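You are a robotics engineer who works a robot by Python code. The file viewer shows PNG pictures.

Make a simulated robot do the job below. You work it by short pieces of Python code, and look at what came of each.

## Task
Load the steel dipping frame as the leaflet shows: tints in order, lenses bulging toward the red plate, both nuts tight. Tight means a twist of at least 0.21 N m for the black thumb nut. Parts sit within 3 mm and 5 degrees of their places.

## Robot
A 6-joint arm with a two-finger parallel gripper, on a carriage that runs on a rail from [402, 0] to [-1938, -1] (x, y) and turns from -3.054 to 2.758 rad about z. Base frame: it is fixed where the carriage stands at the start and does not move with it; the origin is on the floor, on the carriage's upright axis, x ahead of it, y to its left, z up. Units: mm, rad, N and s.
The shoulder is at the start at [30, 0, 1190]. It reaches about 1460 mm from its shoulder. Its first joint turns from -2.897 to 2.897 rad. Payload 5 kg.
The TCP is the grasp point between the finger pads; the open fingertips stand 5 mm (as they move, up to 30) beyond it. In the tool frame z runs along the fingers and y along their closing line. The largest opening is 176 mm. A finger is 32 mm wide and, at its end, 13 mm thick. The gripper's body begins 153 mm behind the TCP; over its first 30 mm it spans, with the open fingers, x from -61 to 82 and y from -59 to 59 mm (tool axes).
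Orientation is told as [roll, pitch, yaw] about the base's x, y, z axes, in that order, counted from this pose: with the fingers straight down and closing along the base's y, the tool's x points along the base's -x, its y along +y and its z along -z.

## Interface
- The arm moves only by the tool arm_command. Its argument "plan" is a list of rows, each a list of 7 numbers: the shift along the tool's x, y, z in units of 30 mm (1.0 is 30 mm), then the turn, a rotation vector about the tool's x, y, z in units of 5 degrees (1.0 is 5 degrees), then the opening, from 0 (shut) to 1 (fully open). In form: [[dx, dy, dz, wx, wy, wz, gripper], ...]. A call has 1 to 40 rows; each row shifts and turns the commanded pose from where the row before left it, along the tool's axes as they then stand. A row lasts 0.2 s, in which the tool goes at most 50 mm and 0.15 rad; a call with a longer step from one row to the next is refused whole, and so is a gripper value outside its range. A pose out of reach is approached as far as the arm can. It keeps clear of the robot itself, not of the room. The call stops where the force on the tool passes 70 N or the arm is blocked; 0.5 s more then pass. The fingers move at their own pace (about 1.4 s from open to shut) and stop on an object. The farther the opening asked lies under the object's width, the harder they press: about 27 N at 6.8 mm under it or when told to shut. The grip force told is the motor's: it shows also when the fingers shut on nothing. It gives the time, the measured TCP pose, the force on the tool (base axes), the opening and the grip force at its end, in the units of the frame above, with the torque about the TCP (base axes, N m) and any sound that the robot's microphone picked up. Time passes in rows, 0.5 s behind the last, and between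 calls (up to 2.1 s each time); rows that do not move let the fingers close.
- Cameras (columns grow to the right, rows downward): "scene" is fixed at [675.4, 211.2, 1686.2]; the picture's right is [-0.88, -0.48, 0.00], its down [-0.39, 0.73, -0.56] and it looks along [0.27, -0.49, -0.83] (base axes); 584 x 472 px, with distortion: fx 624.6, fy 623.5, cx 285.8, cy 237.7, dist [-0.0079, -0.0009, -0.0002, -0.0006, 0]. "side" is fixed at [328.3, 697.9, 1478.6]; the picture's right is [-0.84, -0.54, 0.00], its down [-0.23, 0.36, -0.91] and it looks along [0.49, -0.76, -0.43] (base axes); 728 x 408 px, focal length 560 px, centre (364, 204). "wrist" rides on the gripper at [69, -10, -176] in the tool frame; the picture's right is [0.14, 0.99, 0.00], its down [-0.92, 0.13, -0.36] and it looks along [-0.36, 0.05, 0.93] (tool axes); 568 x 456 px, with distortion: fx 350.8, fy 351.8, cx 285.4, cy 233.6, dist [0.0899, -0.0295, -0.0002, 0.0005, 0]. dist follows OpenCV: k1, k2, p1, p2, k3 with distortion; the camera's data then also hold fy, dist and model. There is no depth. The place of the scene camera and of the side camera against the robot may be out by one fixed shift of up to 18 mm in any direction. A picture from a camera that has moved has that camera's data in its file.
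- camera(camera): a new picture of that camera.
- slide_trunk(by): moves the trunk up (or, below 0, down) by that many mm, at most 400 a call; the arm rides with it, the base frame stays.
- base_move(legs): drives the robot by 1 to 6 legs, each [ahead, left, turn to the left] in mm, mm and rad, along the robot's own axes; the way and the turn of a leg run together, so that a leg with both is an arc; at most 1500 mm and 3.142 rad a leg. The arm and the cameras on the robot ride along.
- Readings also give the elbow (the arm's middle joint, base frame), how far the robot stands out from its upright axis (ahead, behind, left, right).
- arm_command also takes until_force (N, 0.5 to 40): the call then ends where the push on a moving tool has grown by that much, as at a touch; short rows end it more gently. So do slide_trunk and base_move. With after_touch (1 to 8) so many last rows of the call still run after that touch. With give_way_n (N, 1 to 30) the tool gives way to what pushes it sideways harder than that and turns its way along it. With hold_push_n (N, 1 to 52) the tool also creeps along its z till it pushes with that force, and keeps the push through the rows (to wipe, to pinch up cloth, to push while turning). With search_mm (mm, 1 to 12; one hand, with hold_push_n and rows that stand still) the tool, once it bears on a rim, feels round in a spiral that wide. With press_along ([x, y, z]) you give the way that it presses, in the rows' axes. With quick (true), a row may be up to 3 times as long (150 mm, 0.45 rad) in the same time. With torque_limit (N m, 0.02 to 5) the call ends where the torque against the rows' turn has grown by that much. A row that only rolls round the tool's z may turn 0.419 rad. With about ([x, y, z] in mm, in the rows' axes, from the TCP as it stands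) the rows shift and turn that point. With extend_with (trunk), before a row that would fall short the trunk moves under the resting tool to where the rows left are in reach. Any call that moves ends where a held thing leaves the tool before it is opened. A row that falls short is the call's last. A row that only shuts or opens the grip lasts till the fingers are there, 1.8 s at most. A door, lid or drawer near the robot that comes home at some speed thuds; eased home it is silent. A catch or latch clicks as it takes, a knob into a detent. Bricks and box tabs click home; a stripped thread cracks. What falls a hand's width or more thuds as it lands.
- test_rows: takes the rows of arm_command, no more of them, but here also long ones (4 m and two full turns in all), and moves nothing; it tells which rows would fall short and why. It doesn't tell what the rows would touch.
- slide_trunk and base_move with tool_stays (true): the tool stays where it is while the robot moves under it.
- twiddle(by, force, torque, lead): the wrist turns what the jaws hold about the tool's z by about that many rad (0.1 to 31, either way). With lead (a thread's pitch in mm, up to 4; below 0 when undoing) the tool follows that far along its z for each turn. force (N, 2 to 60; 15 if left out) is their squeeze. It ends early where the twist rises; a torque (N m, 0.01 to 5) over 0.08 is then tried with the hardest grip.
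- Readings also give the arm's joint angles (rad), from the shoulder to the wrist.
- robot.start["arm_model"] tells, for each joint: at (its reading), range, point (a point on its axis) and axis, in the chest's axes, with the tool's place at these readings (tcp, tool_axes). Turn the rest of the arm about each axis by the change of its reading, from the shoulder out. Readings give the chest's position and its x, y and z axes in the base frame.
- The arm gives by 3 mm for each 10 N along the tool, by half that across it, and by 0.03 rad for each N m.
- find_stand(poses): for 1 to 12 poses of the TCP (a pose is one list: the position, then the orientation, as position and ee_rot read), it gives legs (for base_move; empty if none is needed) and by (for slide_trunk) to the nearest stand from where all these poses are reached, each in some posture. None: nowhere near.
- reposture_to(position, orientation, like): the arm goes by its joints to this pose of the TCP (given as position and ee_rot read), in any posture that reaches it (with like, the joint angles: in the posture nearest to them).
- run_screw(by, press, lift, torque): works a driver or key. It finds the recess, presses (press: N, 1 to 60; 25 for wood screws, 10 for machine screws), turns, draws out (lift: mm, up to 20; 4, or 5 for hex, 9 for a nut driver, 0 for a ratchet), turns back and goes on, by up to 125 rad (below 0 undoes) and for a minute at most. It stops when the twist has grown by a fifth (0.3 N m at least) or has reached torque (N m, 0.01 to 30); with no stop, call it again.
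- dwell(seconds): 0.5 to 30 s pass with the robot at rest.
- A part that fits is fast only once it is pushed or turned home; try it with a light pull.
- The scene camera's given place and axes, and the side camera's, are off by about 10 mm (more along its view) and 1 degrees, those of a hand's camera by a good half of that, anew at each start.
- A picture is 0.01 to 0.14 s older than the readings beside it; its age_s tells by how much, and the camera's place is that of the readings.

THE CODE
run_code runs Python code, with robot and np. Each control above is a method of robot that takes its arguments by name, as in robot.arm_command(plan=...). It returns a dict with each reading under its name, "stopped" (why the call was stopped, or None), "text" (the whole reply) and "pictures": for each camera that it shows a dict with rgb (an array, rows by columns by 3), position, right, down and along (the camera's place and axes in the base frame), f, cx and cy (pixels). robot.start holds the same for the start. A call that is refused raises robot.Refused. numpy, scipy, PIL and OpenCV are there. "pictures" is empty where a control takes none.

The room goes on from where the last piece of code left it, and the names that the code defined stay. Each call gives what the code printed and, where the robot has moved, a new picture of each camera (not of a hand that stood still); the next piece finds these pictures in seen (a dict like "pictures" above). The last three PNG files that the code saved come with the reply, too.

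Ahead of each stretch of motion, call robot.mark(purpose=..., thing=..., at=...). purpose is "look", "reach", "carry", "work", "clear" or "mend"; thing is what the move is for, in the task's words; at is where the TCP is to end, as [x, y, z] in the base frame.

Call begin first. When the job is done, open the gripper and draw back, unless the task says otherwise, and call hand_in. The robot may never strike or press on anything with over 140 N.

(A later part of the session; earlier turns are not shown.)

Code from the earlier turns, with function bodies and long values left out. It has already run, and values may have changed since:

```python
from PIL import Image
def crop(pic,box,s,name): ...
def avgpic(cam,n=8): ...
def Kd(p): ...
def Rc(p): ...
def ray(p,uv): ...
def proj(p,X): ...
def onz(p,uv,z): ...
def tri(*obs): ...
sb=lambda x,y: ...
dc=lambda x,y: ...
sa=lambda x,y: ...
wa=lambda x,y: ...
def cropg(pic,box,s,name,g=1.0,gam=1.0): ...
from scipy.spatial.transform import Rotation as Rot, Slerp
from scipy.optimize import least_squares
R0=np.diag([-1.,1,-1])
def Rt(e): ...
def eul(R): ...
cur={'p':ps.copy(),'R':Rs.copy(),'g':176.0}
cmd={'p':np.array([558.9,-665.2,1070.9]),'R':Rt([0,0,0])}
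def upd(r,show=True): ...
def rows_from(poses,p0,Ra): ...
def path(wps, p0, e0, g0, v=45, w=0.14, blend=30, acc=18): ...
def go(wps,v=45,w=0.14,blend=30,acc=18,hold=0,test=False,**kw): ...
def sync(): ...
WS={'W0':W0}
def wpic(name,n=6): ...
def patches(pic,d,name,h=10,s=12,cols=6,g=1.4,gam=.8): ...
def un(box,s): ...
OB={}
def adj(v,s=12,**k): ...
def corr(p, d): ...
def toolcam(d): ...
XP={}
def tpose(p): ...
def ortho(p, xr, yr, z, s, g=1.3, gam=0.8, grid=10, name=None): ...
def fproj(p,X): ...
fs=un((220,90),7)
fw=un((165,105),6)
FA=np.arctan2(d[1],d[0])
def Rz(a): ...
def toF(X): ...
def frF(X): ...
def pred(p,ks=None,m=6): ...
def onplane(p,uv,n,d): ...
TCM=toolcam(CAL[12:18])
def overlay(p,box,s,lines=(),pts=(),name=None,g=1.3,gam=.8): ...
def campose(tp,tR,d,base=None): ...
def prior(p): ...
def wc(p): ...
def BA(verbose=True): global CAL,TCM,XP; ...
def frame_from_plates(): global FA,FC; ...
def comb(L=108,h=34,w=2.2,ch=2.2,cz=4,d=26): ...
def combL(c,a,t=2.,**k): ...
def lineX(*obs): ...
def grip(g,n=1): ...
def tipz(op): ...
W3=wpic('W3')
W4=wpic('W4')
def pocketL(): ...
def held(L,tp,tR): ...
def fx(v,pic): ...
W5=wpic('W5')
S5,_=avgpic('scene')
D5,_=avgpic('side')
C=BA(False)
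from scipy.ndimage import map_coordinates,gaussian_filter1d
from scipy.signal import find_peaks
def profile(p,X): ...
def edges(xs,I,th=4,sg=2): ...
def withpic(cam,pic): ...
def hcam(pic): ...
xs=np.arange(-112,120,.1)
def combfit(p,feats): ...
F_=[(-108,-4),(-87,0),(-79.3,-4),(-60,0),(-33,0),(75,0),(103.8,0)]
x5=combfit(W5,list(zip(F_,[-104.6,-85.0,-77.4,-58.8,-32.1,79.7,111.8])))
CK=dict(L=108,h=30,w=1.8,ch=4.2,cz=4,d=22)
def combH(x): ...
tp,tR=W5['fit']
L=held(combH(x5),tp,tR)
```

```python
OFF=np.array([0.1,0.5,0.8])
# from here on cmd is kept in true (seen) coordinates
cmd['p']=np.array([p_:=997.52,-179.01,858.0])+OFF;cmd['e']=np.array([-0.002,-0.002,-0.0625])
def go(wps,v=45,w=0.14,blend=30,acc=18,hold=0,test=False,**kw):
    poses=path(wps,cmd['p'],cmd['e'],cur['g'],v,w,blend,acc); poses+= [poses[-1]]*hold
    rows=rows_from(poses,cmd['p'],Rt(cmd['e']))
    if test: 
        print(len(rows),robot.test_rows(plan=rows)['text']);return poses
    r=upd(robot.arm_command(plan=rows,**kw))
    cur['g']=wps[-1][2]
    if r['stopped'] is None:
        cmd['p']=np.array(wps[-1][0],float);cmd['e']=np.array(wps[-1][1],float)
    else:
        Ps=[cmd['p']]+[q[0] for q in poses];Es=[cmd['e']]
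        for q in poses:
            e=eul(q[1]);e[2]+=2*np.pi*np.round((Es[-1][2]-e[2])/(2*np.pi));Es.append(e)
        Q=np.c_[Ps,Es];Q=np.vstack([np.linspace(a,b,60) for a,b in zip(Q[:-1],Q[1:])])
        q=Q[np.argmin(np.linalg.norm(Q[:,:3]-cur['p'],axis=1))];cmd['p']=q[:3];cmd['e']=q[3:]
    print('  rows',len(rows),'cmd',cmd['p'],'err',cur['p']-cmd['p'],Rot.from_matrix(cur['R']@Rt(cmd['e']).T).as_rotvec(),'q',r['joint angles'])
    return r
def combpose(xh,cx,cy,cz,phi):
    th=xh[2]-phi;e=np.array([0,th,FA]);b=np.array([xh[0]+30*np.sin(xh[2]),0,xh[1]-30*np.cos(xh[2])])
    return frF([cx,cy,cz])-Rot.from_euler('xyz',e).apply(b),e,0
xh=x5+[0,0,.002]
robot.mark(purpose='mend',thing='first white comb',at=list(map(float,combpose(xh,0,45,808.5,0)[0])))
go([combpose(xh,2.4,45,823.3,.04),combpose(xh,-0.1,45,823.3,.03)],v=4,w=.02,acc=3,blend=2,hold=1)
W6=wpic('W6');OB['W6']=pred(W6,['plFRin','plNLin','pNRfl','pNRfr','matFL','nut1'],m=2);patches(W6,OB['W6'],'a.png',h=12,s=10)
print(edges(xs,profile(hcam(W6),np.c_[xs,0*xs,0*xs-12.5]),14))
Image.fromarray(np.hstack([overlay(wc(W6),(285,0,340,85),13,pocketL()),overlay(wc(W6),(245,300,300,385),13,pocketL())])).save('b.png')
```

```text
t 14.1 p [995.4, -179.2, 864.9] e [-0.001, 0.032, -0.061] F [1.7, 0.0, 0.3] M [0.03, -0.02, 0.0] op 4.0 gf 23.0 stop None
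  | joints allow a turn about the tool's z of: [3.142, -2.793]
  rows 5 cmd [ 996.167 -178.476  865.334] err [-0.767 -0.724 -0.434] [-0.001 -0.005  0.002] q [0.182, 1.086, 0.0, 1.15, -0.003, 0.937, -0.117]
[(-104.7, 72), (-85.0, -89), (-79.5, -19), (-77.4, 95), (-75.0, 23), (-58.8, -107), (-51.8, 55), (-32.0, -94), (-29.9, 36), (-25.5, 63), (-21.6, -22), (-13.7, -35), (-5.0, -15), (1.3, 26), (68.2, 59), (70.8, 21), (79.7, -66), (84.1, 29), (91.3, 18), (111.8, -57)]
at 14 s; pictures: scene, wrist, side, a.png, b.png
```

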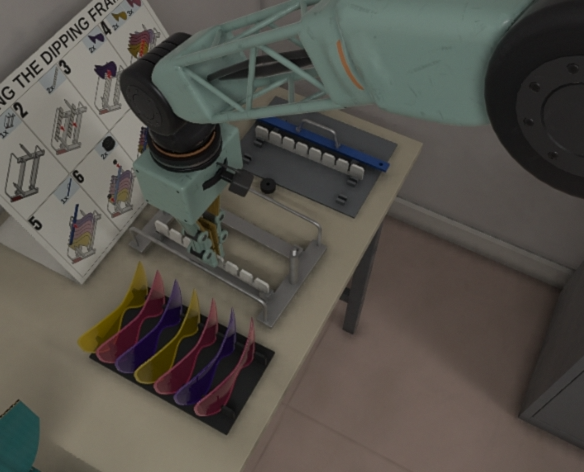

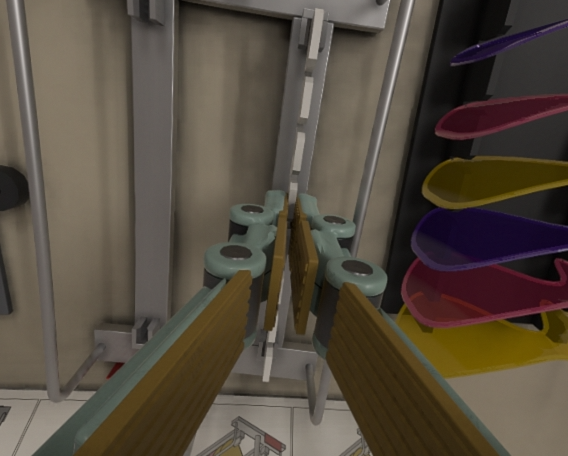

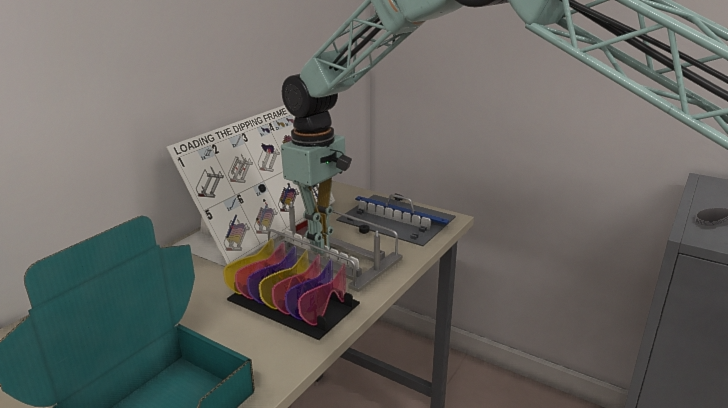

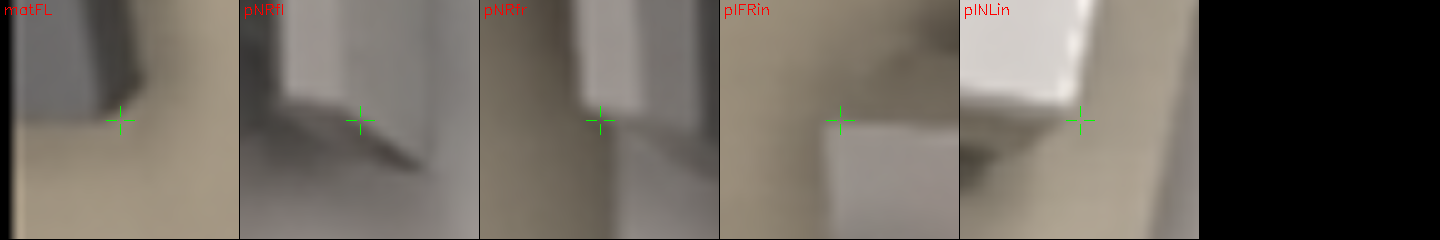

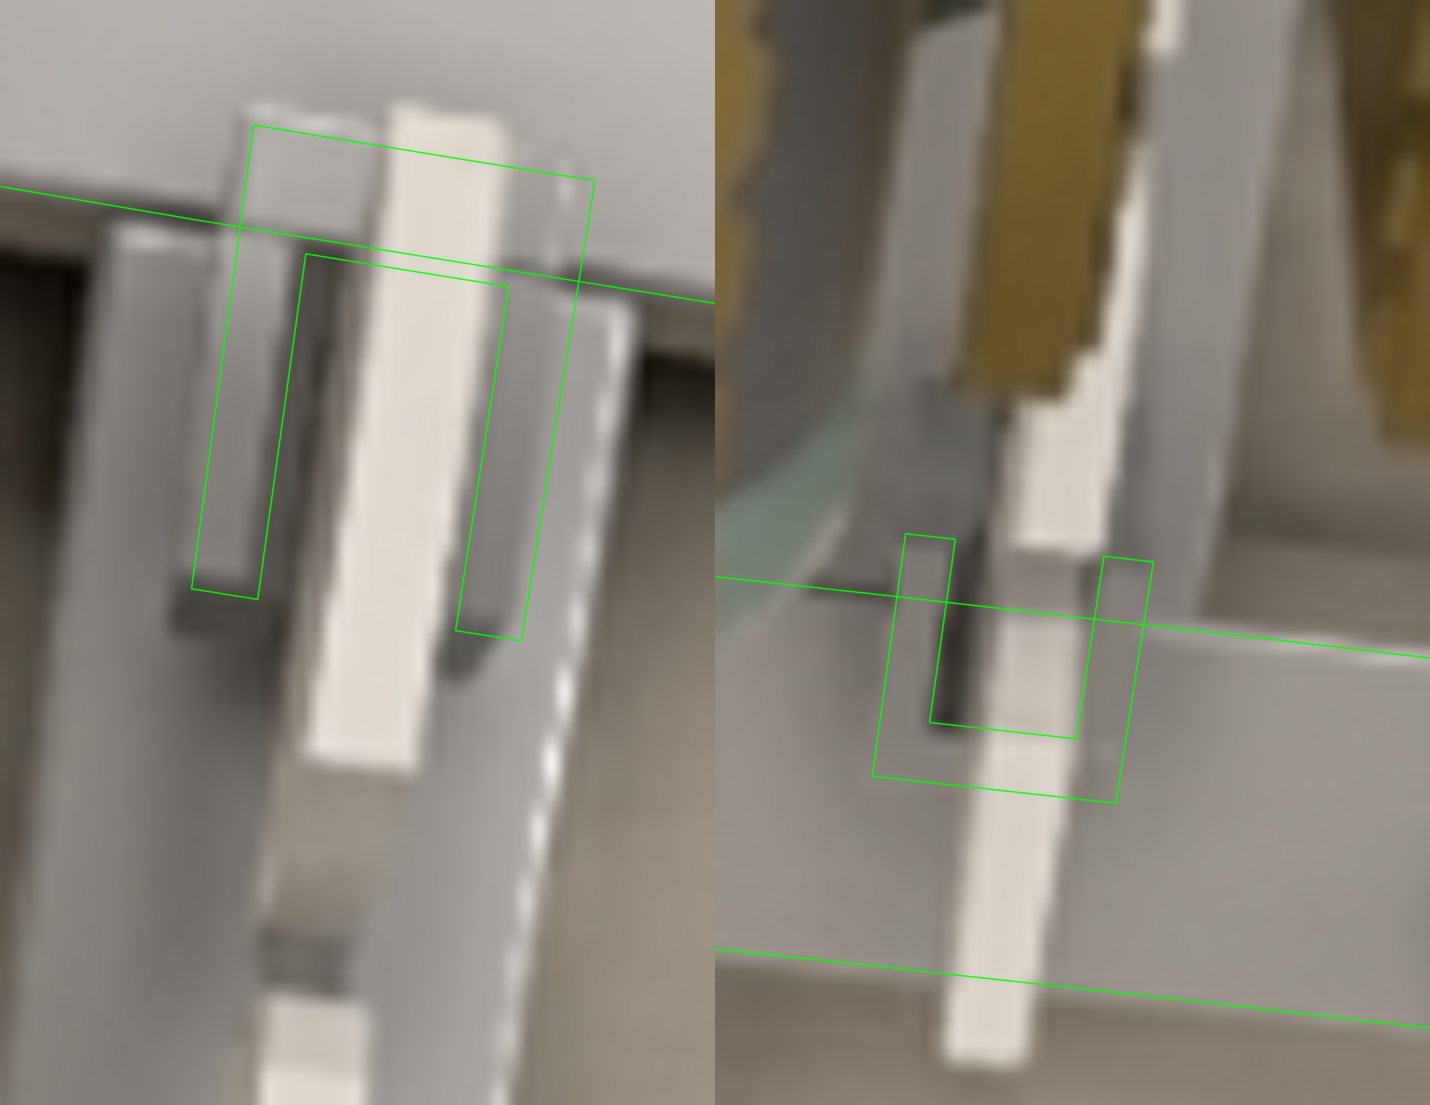

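```python
adj('W6',10,matFL=(-16,1),pNRfl=(-13,-12),pNRfr=(-17,-13),plFRin=(-18,2),plNLin=(-8,-13))
def fitview(p,obs,sig=.3,show=True):
    a,R=prior(p);ks=[k for k in obs if k in XP]
    def T(x): return a+x[:3],Rot.from_rotvec(x[3:]).as_matrix()@R
    def res(x): return np.r_[((fproj(campose(*T(x),CAL[12:18],p),[XP[k] for k in ks])-[obs[k] for k in ks])/sig).ravel(),x[:3]/.6,x[3:]/.0012]
    s=least_squares(res,np.zeros(6),x_scale=[1,1,1,.002,.002,.002],loss='soft_l1',f_scale=2);p['fit']=T(s.x)
    if show:print('fit',p['fit'][0],'F',toF(p['fit'][0]),eul(p['fit'][1]),'vs cmd',p['fit'][0]-cmd['p'],'res',np.round(s.fun[:-6]*sig,1))
    return p['fit']
tp,tR=fitview(W6,OB['W6']);L=held(combH(xh),tp,tR);cn=toF((L[0]+L[1])[[0,-2]]/2);print(cn)
if cn[1,0]<108.4 and abs(cn[:,1]-45).max()<1.5:
    dy=45-cn[:,1].mean()
    r=go([combpose(xh,0.0,45+dy,819,.0),combpose(xh,0.1,45+dy,805,-.002)],v=3,w=.02,acc=3,blend=2,until_force=5)
```

```text
fit [ 996.697 -178.146  864.809] F [ -1.137  45.362 864.809] [ 0.001  0.034 -0.062] vs cmd [ 0.531  0.33  -0.525] res [-0.1 -0.  -0.3 -0.1  0.  -0.   0.4 -0.1  0.1  0.3]
[[-107.41    45.27   819.226]
 [ 108.473   45.558  826.334]]
at 14 s; pictures: none, as the robot has not moved
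```

```python
r=go([combpose(xh,-0.7,44.7,823,.025),combpose(xh,-0.55,44.7,819,.0),combpose(xh,-0.45,44.7,805,-.002)],v=3,w=.02,acc=3,blend=1,until_force=5)
W7=wpic('W7');print(edges(xs,profile(hcam(W7),np.c_[xs,0*xs,0*xs-12.5]),14))
S7,_=avgpic('scene');tp,tR=prior(W7);L=held(combH(xh),tp,tR);print(toF((L[0]+L[1])[[0,-2]]/2))
overlay(fx('S',S7),(140,205,290,310),9,[(combL(frF([0,45,808.5]),FA,**CK)[1],(255,0,0))],g=1.5,name='a.png');
```

```text
t 16.3 p [998.8, -178.0, 850.0] e [-0.003, 0.065, -0.063] F [1.5, -0.3, -0.4] M [-0.03, -0.05, 0.01] op 4.0 gf 23.2 stop stopped in row 8: the force on the tool changed by as much as was asked; the commanded pose now lies on the row's line, as far along as the tool got
  | joints allow a turn about the tool's z of: [2.967, -2.793]
  | stopped in row 8: the force on the tool changed by as much as was asked; the commanded pose now lies on the row's line, as far along as the tool got
  rows 8 cmd [ 997.103 -178.835  849.956] err [1.697 0.835 0.044] [-0.003 -0.003  0.   ] q [0.18, 1.119, 0.0, 1.103, -0.012, 0.983, -0.11]
[(-106.4, 21), (-104.7, 57), (-85.0, -77), (-79.5, -16), (-77.4, 113), (-58.8, -89), (-55.7, -40), (-51.8, 99), (-32.0, -76), (-25.5, 77), (-21.6, -31), (-13.7, -30), (1.3, 28), (68.3, 55), (70.8, 20), (79.7, -64), (84.1, 27), (111.8, -43)]
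[[-107.48    44.596  808.661]
 [ 108.52    44.784  809.132]]
at 16 s; pictures: scene, wrist, side, a.png
```

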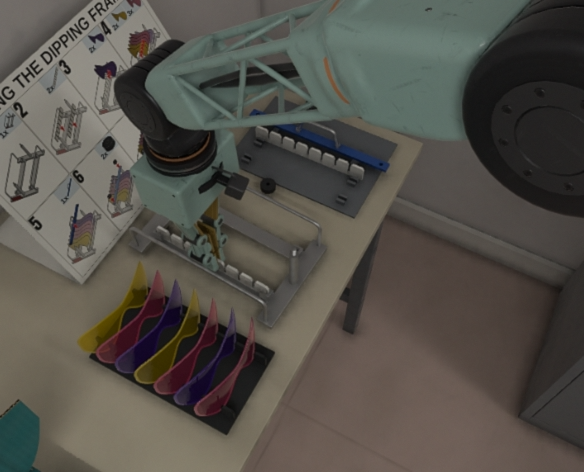

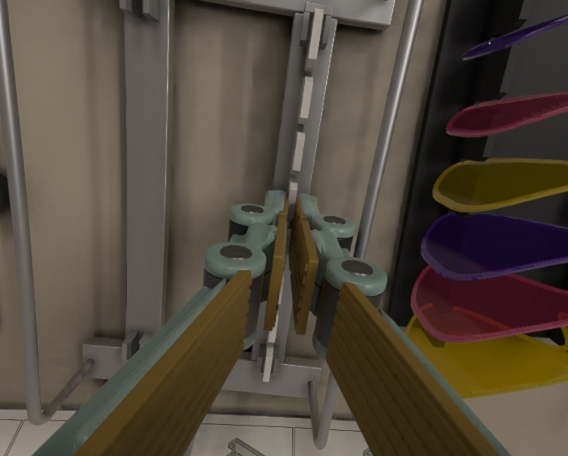

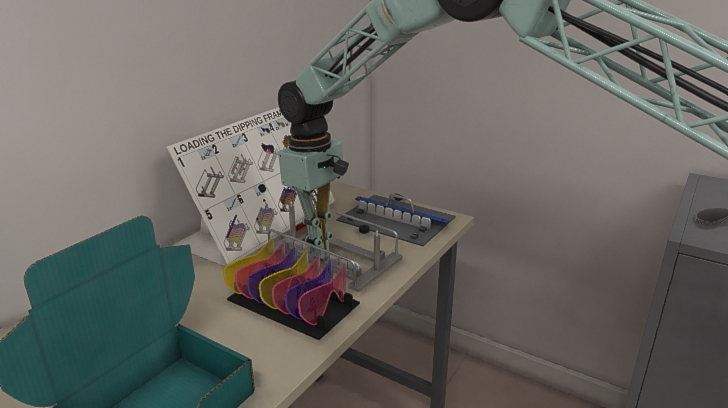

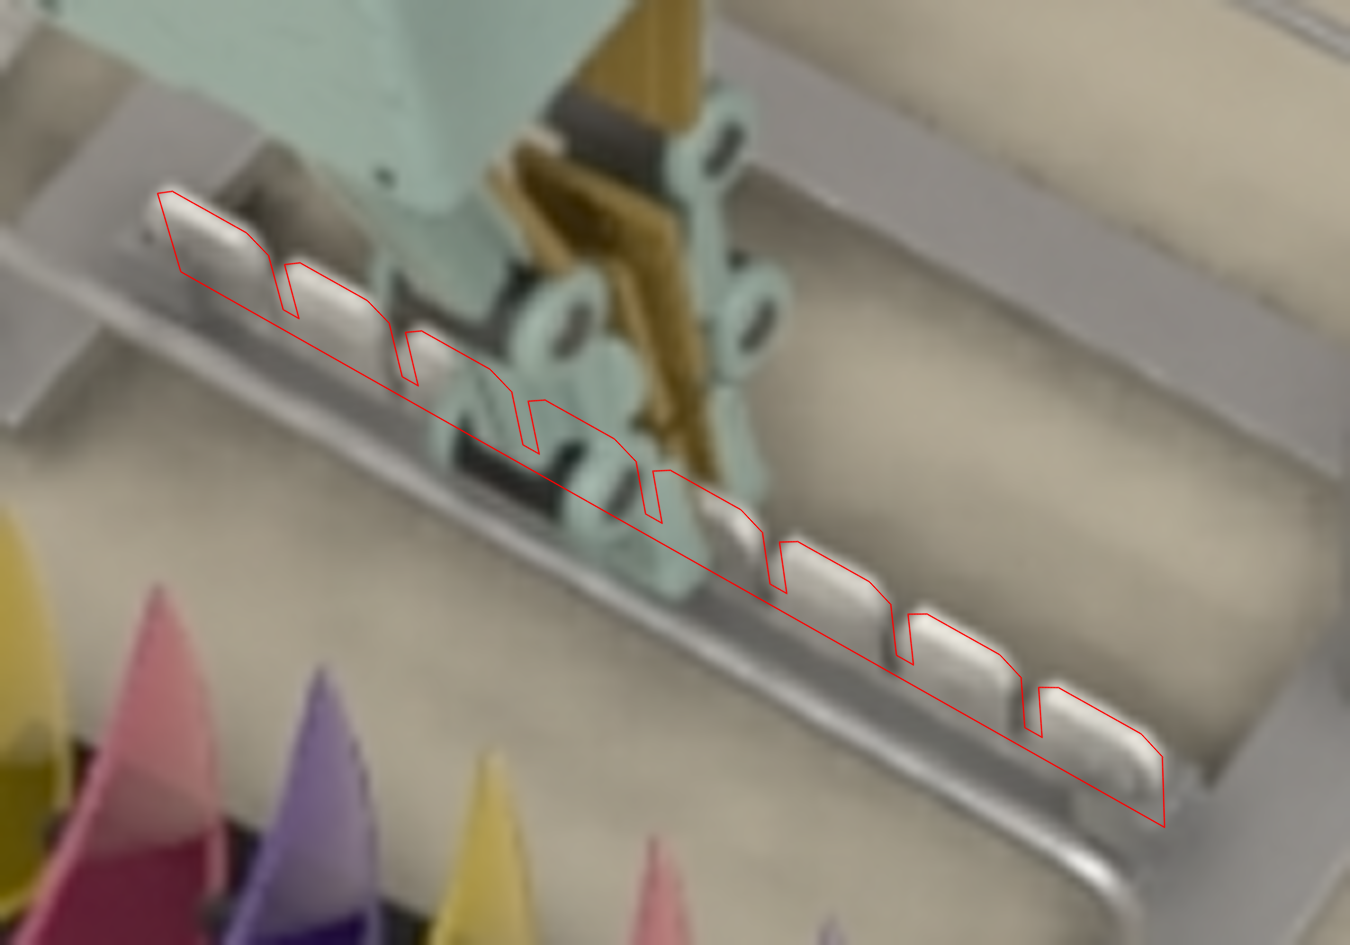

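```python
xs2=np.arange(850,1085,.1)
for v in('W1','W2','W3'):
    print(v,edges(xs2,profile(C[v],np.c_[xs2,-459.0+(xs2-967)*.0117,np.full(len(xs2),832)]),25))
    ys=np.arange(-468,-450,.05)
    print('   ',[(x,edges(ys,profile(C[v],np.c_[0*ys+x,ys,0*ys+832]),20,4)) for x in(873,929,983,1037,1064)])
f=un((0,0),2.5)
def lineXb(*obs):
    M=[];b=[]
    for p,u in obs:
        o,v=ray(p,u);n=np.array([v[2],-v[1]]);n/=np.linalg.norm(n);M.append(n);b.append(n@o[1:])
    return np.linalg.lstsq(np.array(M),np.array(b),rcond=None)[0]
print('handle',lineXb((C['S'],fs(690,248)),(C['W1'],fw(118,740)),(C['W2'],f(344,480)),(C['W3'],f(233,540))))
cropg(W3,(190,175,400,300),7,'a.png',1.4,.8);
```

```text
W1 [(859.8, 50), (882.3, -59), (884.8, -46), (887.2, 39), (888.9, 31), (911.1, -42), (913.1, 35), (915.8, 33), (937.7, -44), (942.2, 42), (964.1, -39), (991.0, -46), (995.7, 30), (1017.6, -36), (1044.3, -40), (1073.5, -42)]
    [(873, [(-462.4, 73), (-458.0, -35), (-454.3, -44)]), (929, [(-461.8, 79), (-457.6, -28), (-453.6, -41)]), (983, [(-461.3, 67), (-456.9, -30), (-453.4, -43)]), (1037, [(-460.7, 68), (-456.9, -36), (-452.7, -27)]), (1064, [(-460.7, 58), (-453.9, -41)])]
W2 [(861.3, 116), (882.3, -62), (886.0, -73), (889.8, 111), (909.4, -54), (912.1, -82), (915.9, 97), (936.2, -52), (938.4, -66), (941.8, 70), (963.0, -46), (965.0, -56), (967.5, 36), (991.0, -53), (995.2, 51), (1001.7, -29), (1004.1, -42)]
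    [(873, [(-462.3, 109), (-458.0, -54), (-453.0, -50)]), (929, [(-461.7, 98), (-457.5, -34), (-452.4, -41)]), (983, [(-461.1, 103), (-456.9, -31)]), (1037, [(-463.9, 30), (-458.5, -26)]), (1064, [])]
W3 [(882.4, -77), (885.8, -81), (890.0, 129), (909.3, -69), (912.1, -77), (915.9, 128), (936.1, -86), (938.2, -56), (941.8, 75), (963.0, -69), (964.2, -52), (967.7, 49), (990.4, -73), (994.7, 30), (1017.0, -92), (1021.1, 27), (1029.5, -42)]
    [(873, [(-462.2, 172), (-458.0, -50), (-453.8, -22), (-451.8, -33)]), (929, [(-461.6, 164), (-457.5, -61), (-451.2, -52)]), (983, [(-460.9, 104), (-456.9, -62), (-450.6, -25)]), (1037, [(-463.9, 33)]), (1064, [(-467.1, -22)])]
handle [-494.056  855.086]
at 16 s; pictures: a.png
```

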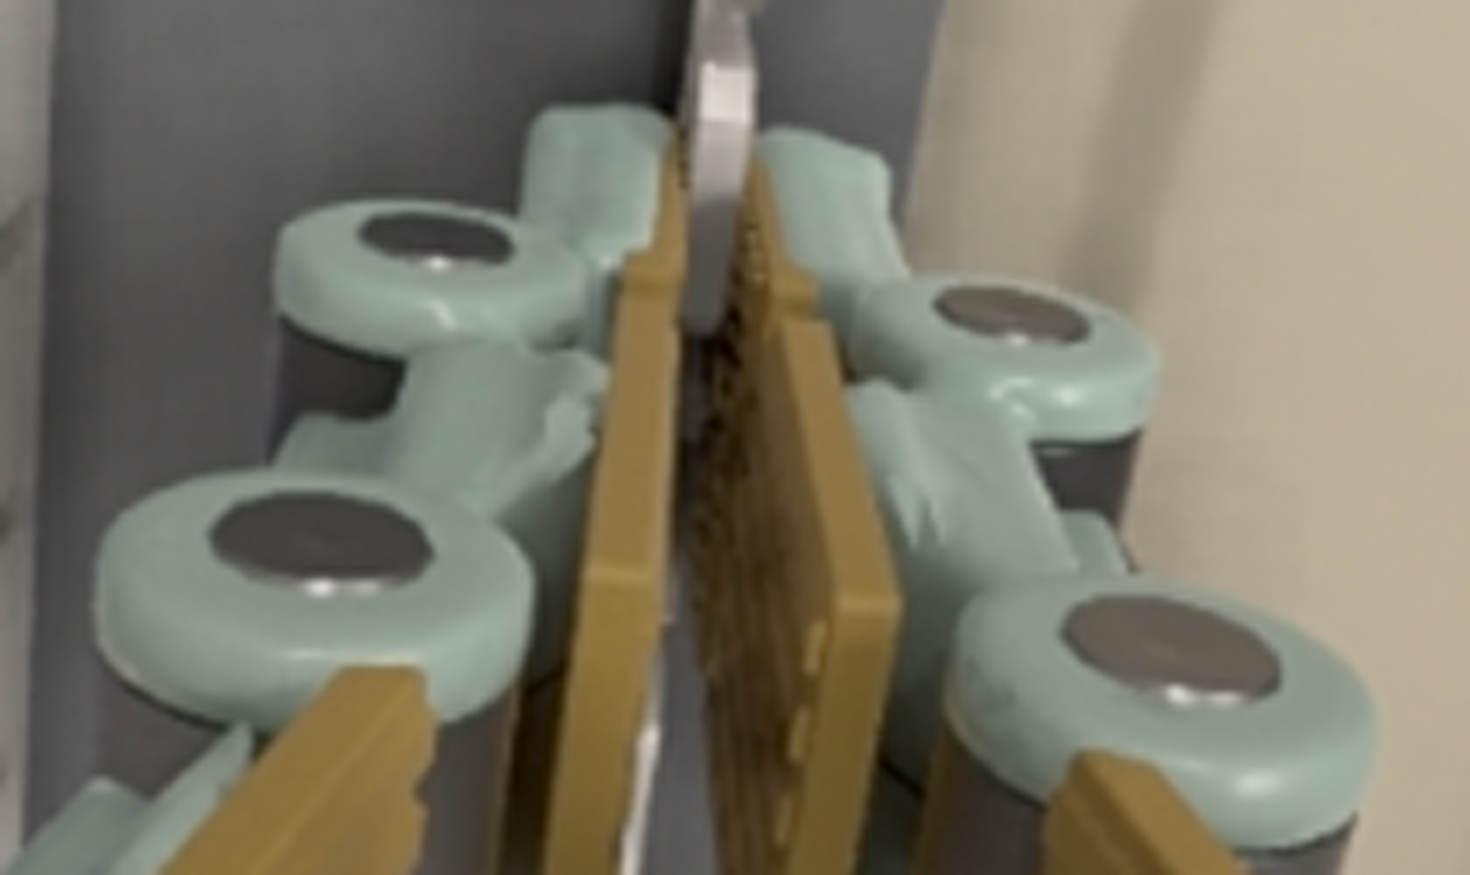

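```python
g9=un((140,205),9);g7=un((190,175),7);tp,tR=W5['fit']
for k,a,b in [('low+',(624,475),(1012,315)),('low-',(762,307),(436,238)),('up+',(594,317),(1172,643)),('up-',(745,130),(321,538))]:
    X,e=tri((C['S'],g9(*a)),(C['W5'],g7(*b)));print(k,tR.T@(X-tp),e)
for xx in(14,16,18):print(xx,[onplane(TCM,g7(*u),[1,0,0],xx) for u in[(1160,365),(274,262),(890,175),(530,130)]])
tp,tR=prior(W7);print(toF(tp))
for v,u in[('W7',(381,200)),('W7',(402,90))]: print(toF(onz(wc(WS[v]),u,867.3)))
ys=np.arange(70,92,.05)
for v in('W4','W5','W6','W7'):
    print(v,edges(ys,profile(wc(WS[v]),frF(np.c_[0*ys-60,ys,0*ys+867.3])),15,4),edges(-ys,profile(wc(WS[v]),frF(np.c_[0*ys-60,-ys,0*ys+867.3])),15,4))
```

```text
low+ [ 16.73   19.65  -17.868] [0.47, 0.47]
low- [ 17.212 -19.494 -18.605] [0.3, 0.3]
up+ [ 17.24   20.549 -68.649] [0.72, 0.72]
up- [ 17.982 -20.472 -70.904] [0.87, 0.87]
14 [array([ 14.   ,  30.982, -14.668]), array([ 14.   , -30.206, -17.496]), array([14.   , 15.515, 26.598]), array([ 14.   , -15.19 ,  25.485])]
16 [array([ 16.   ,  29.414, -20.707]), array([ 16.   , -29.475, -23.429]), array([16.   , 14.528, 19.009]), array([ 16.   , -15.023,  17.937])]
18 [array([ 18.   ,  27.847, -26.746]), array([ 18.   , -28.744, -29.362]), array([18.   , 13.542, 11.419]), array([ 18.   , -14.857,  10.39 ])]
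[  0.143  44.829 850.957]
[-27.586  84.937 867.3  ]
[-74.916  82.902 867.3  ]
W4 [(77.1, -48), (80.9, 70), (82.2, -86), (83.3, 31)] [(-76.1, 62), (-78.7, -71), (-80.0, 63), (-83.2, -52)]
W5 [(77.3, -35), (80.9, 65), (82.2, -84), (83.3, 42)] [(-75.7, 73), (-78.5, -72), (-79.8, 60), (-82.9, -17)]
W6 [(77.0, -41), (80.9, 73), (82.1, -93), (83.3, 40)] [(-76.2, 56), (-78.8, -73), (-80.1, 63), (-83.2, -39)]
W7 [(77.1, -33), (80.9, 83), (82.0, -101), (83.2, 32)] [(-76.2, 63), (-78.9, -83), (-80.2, 71)]
at 16 s; pictures: none, as the robot has not moved
```

```python
robot.mark(purpose='clear',thing='first white comb',at=[997,-180,930])
grip(7.6)
if cur['r']['opening']>6.5:
    robot.mark(purpose='reach',thing='second white comb',at=[969.3,-457.7,846.5])
    p=cmd['p'].copy();e=cmd['e'].copy()
    go([(p+[0,-.5,25],e,7.6),([p[0],p[1]-.5,935],[0,.03,FA],7.6),([969.3,-457.7,935],[0,0,.0103],7.6),([969.3,-457.7,885],[0,0,.0103],7.6),([969.3,-457.7,880],[0,0,.0103],11),([969.3,-457.7,868],[0,0,.0103],11)],v=36,acc=12,blend=[5,30,25,1,1],hold=1)
    W8=wpic('W8');OB['W8']=pred(W8,['frNR','plNRin','matFL','matFR','hN','hF','nut1'],m=2);patches(W8,OB['W8'],'a.png',h=12,s=10)
    overlay(wc(W8),(150,0,400,260),5.5,combL([969.3,-459.15,802],.0103,**CK),name='b.png')
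```

```text
t 16.9 p [997.8, -178.1, 851.7] e [-0.001, 0.065, -0.063] F [0.2, -0.1, 0.9] M [-0.05, -0.01, 0.01] op 8.0 gf 0.1 stop None
  | mean force: [0.11, 0.1, 0.2]
  | joints allow a turn about the tool's z of: [2.967, -2.793]
t 20.3 p [969.8, -457.2, 867.8] e [-0.002, 0.001, 0.01] F [0.6, -0.8, -0.2] M [-0.02, 0.0, -0.01] op 11.0 gf 0.0 stop None
  | joints allow a turn about the tool's z of: [3.316, -2.443]
  rows 16 cmd [ 969.3 -457.7  868. ] err [ 0.5  0.5 -0.2] [-0.002  0.001 -0.   ] q [0.452, 1.173, 0.0, 0.929, -0.003, 1.044, -0.461]
at 20 s; pictures: scene, wrist, side, a.png, b.png
```

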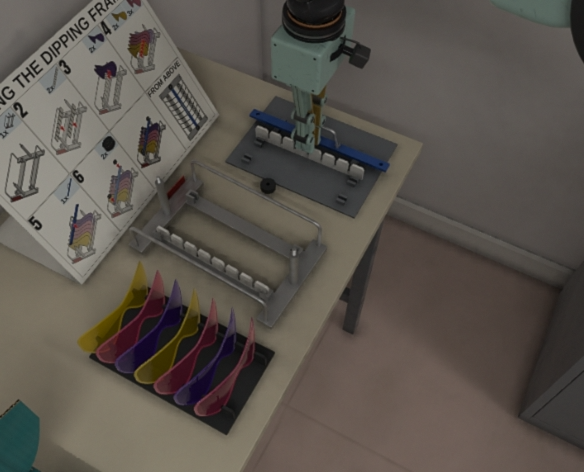

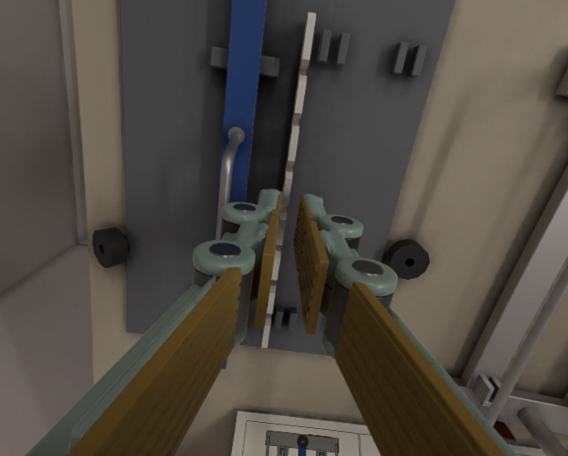

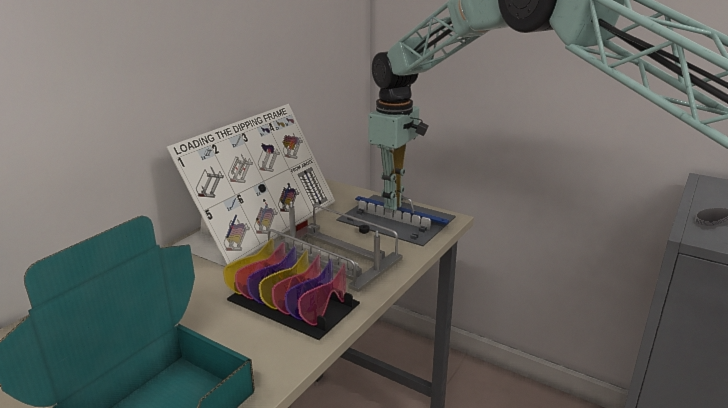

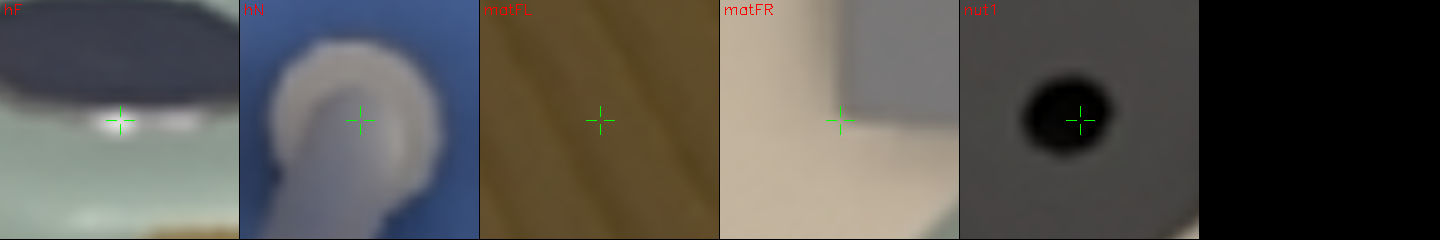

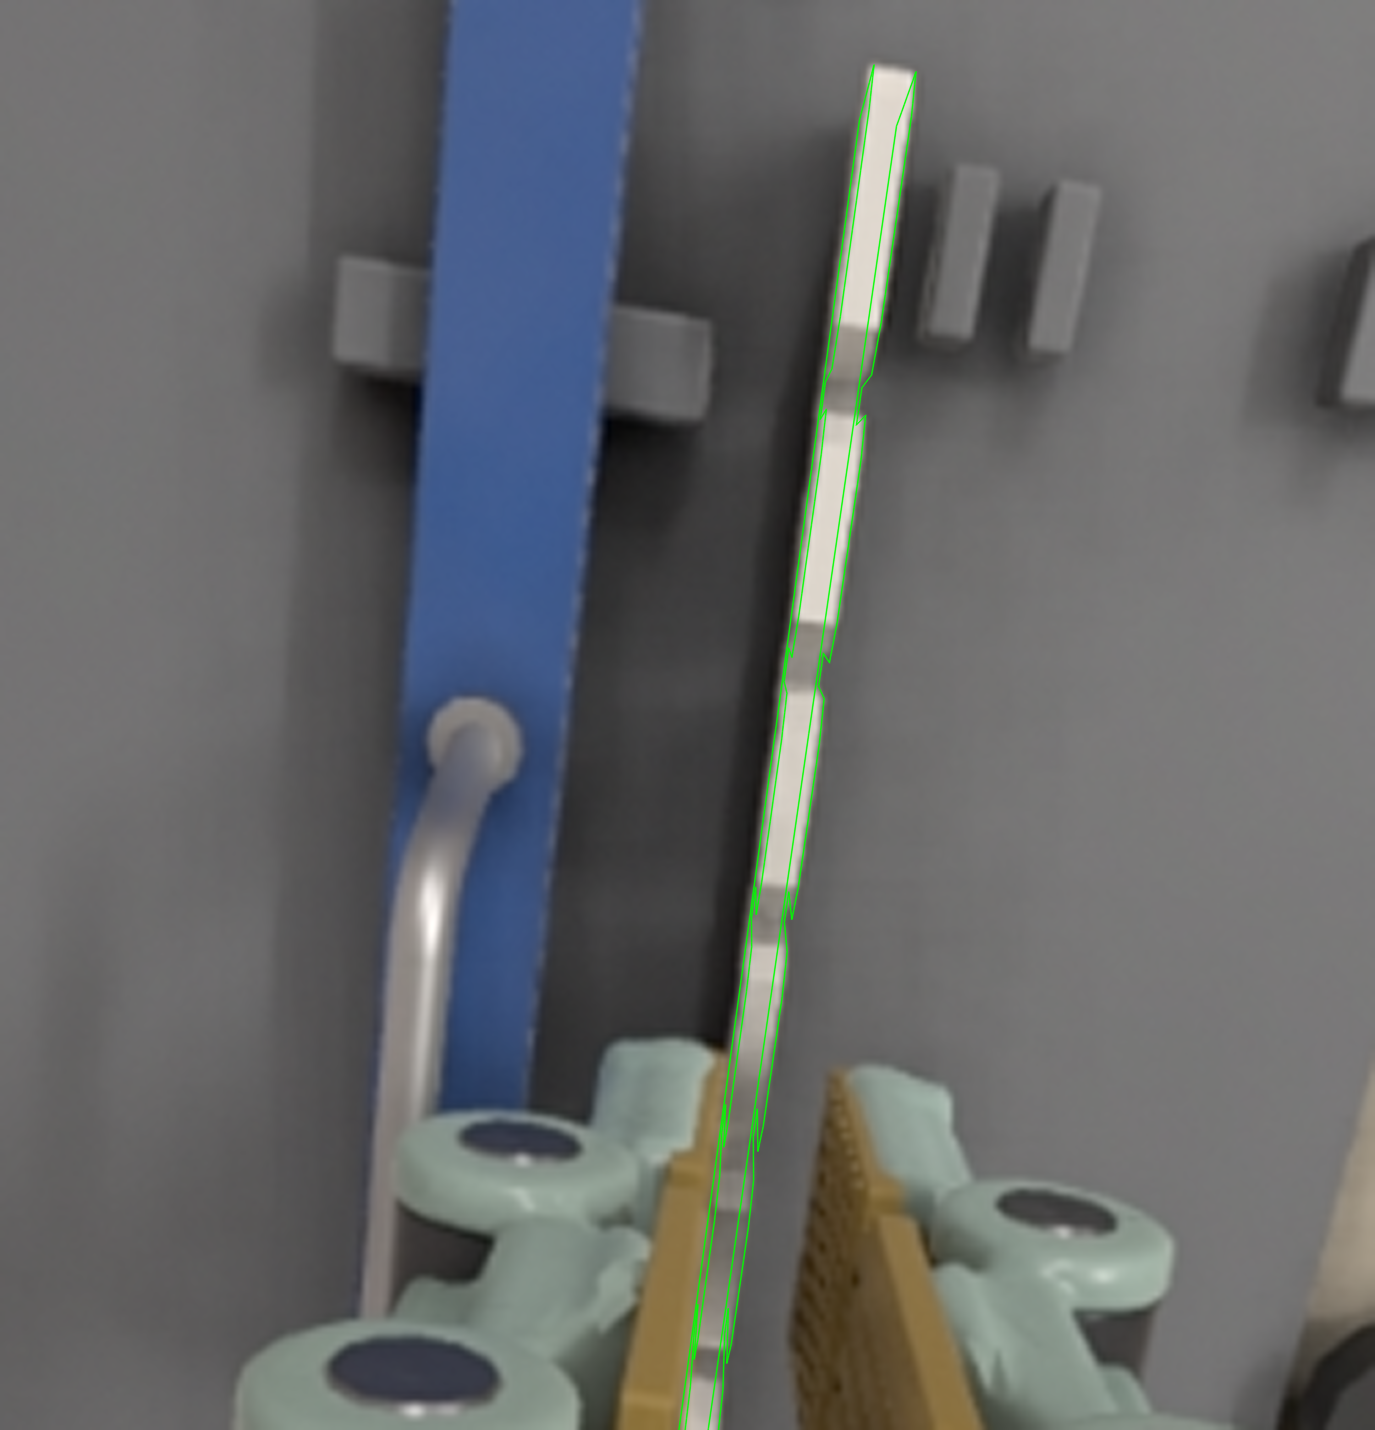

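```python
for k in('hF','matFL'):OB['W8'].pop(k)
adj('W8',10,hN=(-4,4),matFR=(1,-1),nut1=(-13,-5));fitview(W8,OB['W8'])
ys=np.arange(-10,8,.05);yy=[edges(ys,profile(hcam(W8),np.c_[0*ys+x,ys,0*ys-36]),30,4) for x in(-95,-68,-41)];print(yy)
yc=np.mean([(y[0][0]+y[-1][0])/2 for y in yy]);print(yc)
assert -3<yc<0
p=cmd['p']+[0,yc+1.4,0]
r=go([([p[0],p[1],846.5],cmd['e'],11)],v=5,acc=5,until_force=4)
if r['stopped'] is None:
    grip(0);W9=wpic('W9');print(edges(xs,profile(hcam(W9),np.c_[xs,0*xs,0*xs-12.5]),14))
```

```text
fit [ 969.183 -456.378  868.667] F [ -11.058 -234.051  868.667] [-0.001  0.002  0.01 ] vs cmd [-0.117  1.322  0.667] res [-0.1 -0.1 -0.1 -0.2  0.3  0.2]
[[(-4.8, 107), (-0.4, -127), (4.6, 36)], [(-5.5, 61), (-4.6, 110), (-0.5, -133)], [(-5.0, 96), (-0.4, -107)]]
-1.9333333333333336
t 22.0 p [968.5, -458.2, 847.3] e [-0.002, 0.0, 0.01] F [1.1, 0.0, 0.5] M [-0.01, 0.0, -0.01] op 11.0 gf 0.1 stop None
  | joints allow a turn about the tool's z of: [3.491, -2.443]
  rows 6 cmd [ 969.3   -458.233  846.5  ] err [-0.8    0.033  0.8  ] [-0.002 -0.    -0.   ] q [0.454, 1.194, 0.0, 0.927, -0.003, 1.023, -0.463]
t 22.5 p [968.5, -458.1, 847.3] e [-0.002, 0.001, 0.01] F [-0.4, -0.8, -0.2] M [0.01, 0.01, 0.01] op 4.0 gf 23.6 stop None
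  | mean force: [0.25, -0.06, -0.13]
  | joints allow a turn about the tool's z of: [3.491, -2.443]
[(-106.4, 112), (-86.2, -82), (-81.4, -20), (-78.4, 87), (-75.8, 14), (-59.6, -73), (-52.5, 49), (-33.0, -61), (-26.6, 50), (-22.7, -46), (-15.1, -24), (-6.5, -29), (68.2, 56), (73.5, -59), (77.2, 21), (83.7, 15), (102.1, -38)]
at 23 s; pictures: scene, wrist, side
```

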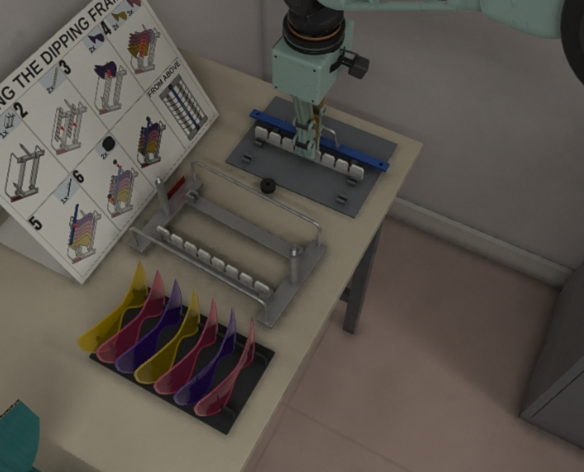

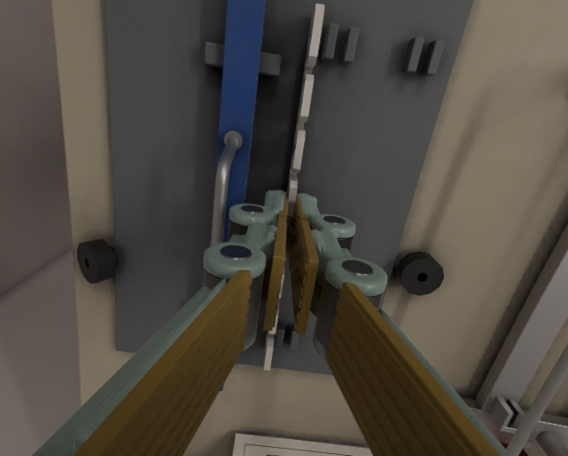

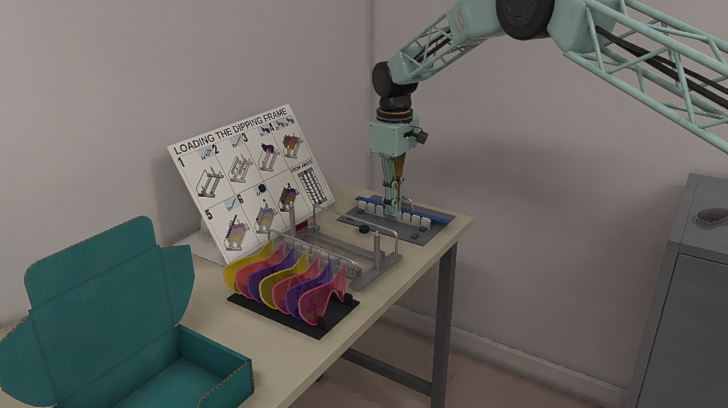

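```python
xh=combfit(W9,list(zip(F_,[-106.4,-86.2,-78.4,-59.6,-33.0,73.5,102.1])))+[0,0,.003]
robot.mark(purpose='carry',thing='second white comb',at=list(map(float,combpose(xh,0,-45,808.5,0)[0])))
p=cmd['p'].copy();e=cmd['e'].copy()
go([([p[0],p[1],940],e,0),combpose(xh,0,-45.5,894,.005),combpose(xh,0,-45.5,831,.015)],v=30,acc=10,blend=[28,25],hold=1)
W10=wpic('W10');OB['W10']=pred(W10,['plFRin','plFLin','plNRin','matFL','nut1','pNRfr','pNRbr','pFLbr'],m=2);patches(W10,OB['W10'],'a.png',h=12,s=10)
print(edges(xs,profile(hcam(W10),np.c_[xs,0*xs,0*xs-12.5]),14))
Image.fromarray(np.hstack([overlay(wc(W10),(285,0,340,85),13,pocketL()),overlay(wc(W10),(245,300,300,385),13,pocketL())])).save('b.png')
```

```text
[  0.463 -14.849  -0.001] [ 0.142 -0.112 -0.071 -0.028  0.044  0.119 -0.092]
t 25.8 p [990.7, -268.5, 877.3] e [0.0, -0.013, -0.061] F [-0.2, -0.1, 0.2] M [-0.01, -0.02, 0.02] op 4.0 gf 22.6 stop None
  | joints allow a turn about the tool's z of: [3.142, -2.793]
  rows 15 cmd [ 990.994 -268.829  875.838] err [-0.294  0.329  1.462] [0.    0.    0.002] q [0.274, 1.073, 0.0, 1.148, 0.003, 0.908, -0.215]
[(-106.4, 61), (-86.2, -82), (-81.3, -36), (-78.4, 94), (-59.6, -80), (-53.7, 19), (-52.5, 50), (-33.0, -73), (-31.0, 22), (-26.6, 49), (-22.7, -36), (-14.3, -24), (-6.5, -35), (-0.7, 21), (68.2, 65), (70.8, 20), (73.4, -61), (77.1, 30), (102.5, -88), (104.0, 24), (112.1, 47), (118.7, -53), (119.6, 47)]
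at 26 s; pictures: scene, wrist, side, a.png, b.png
```

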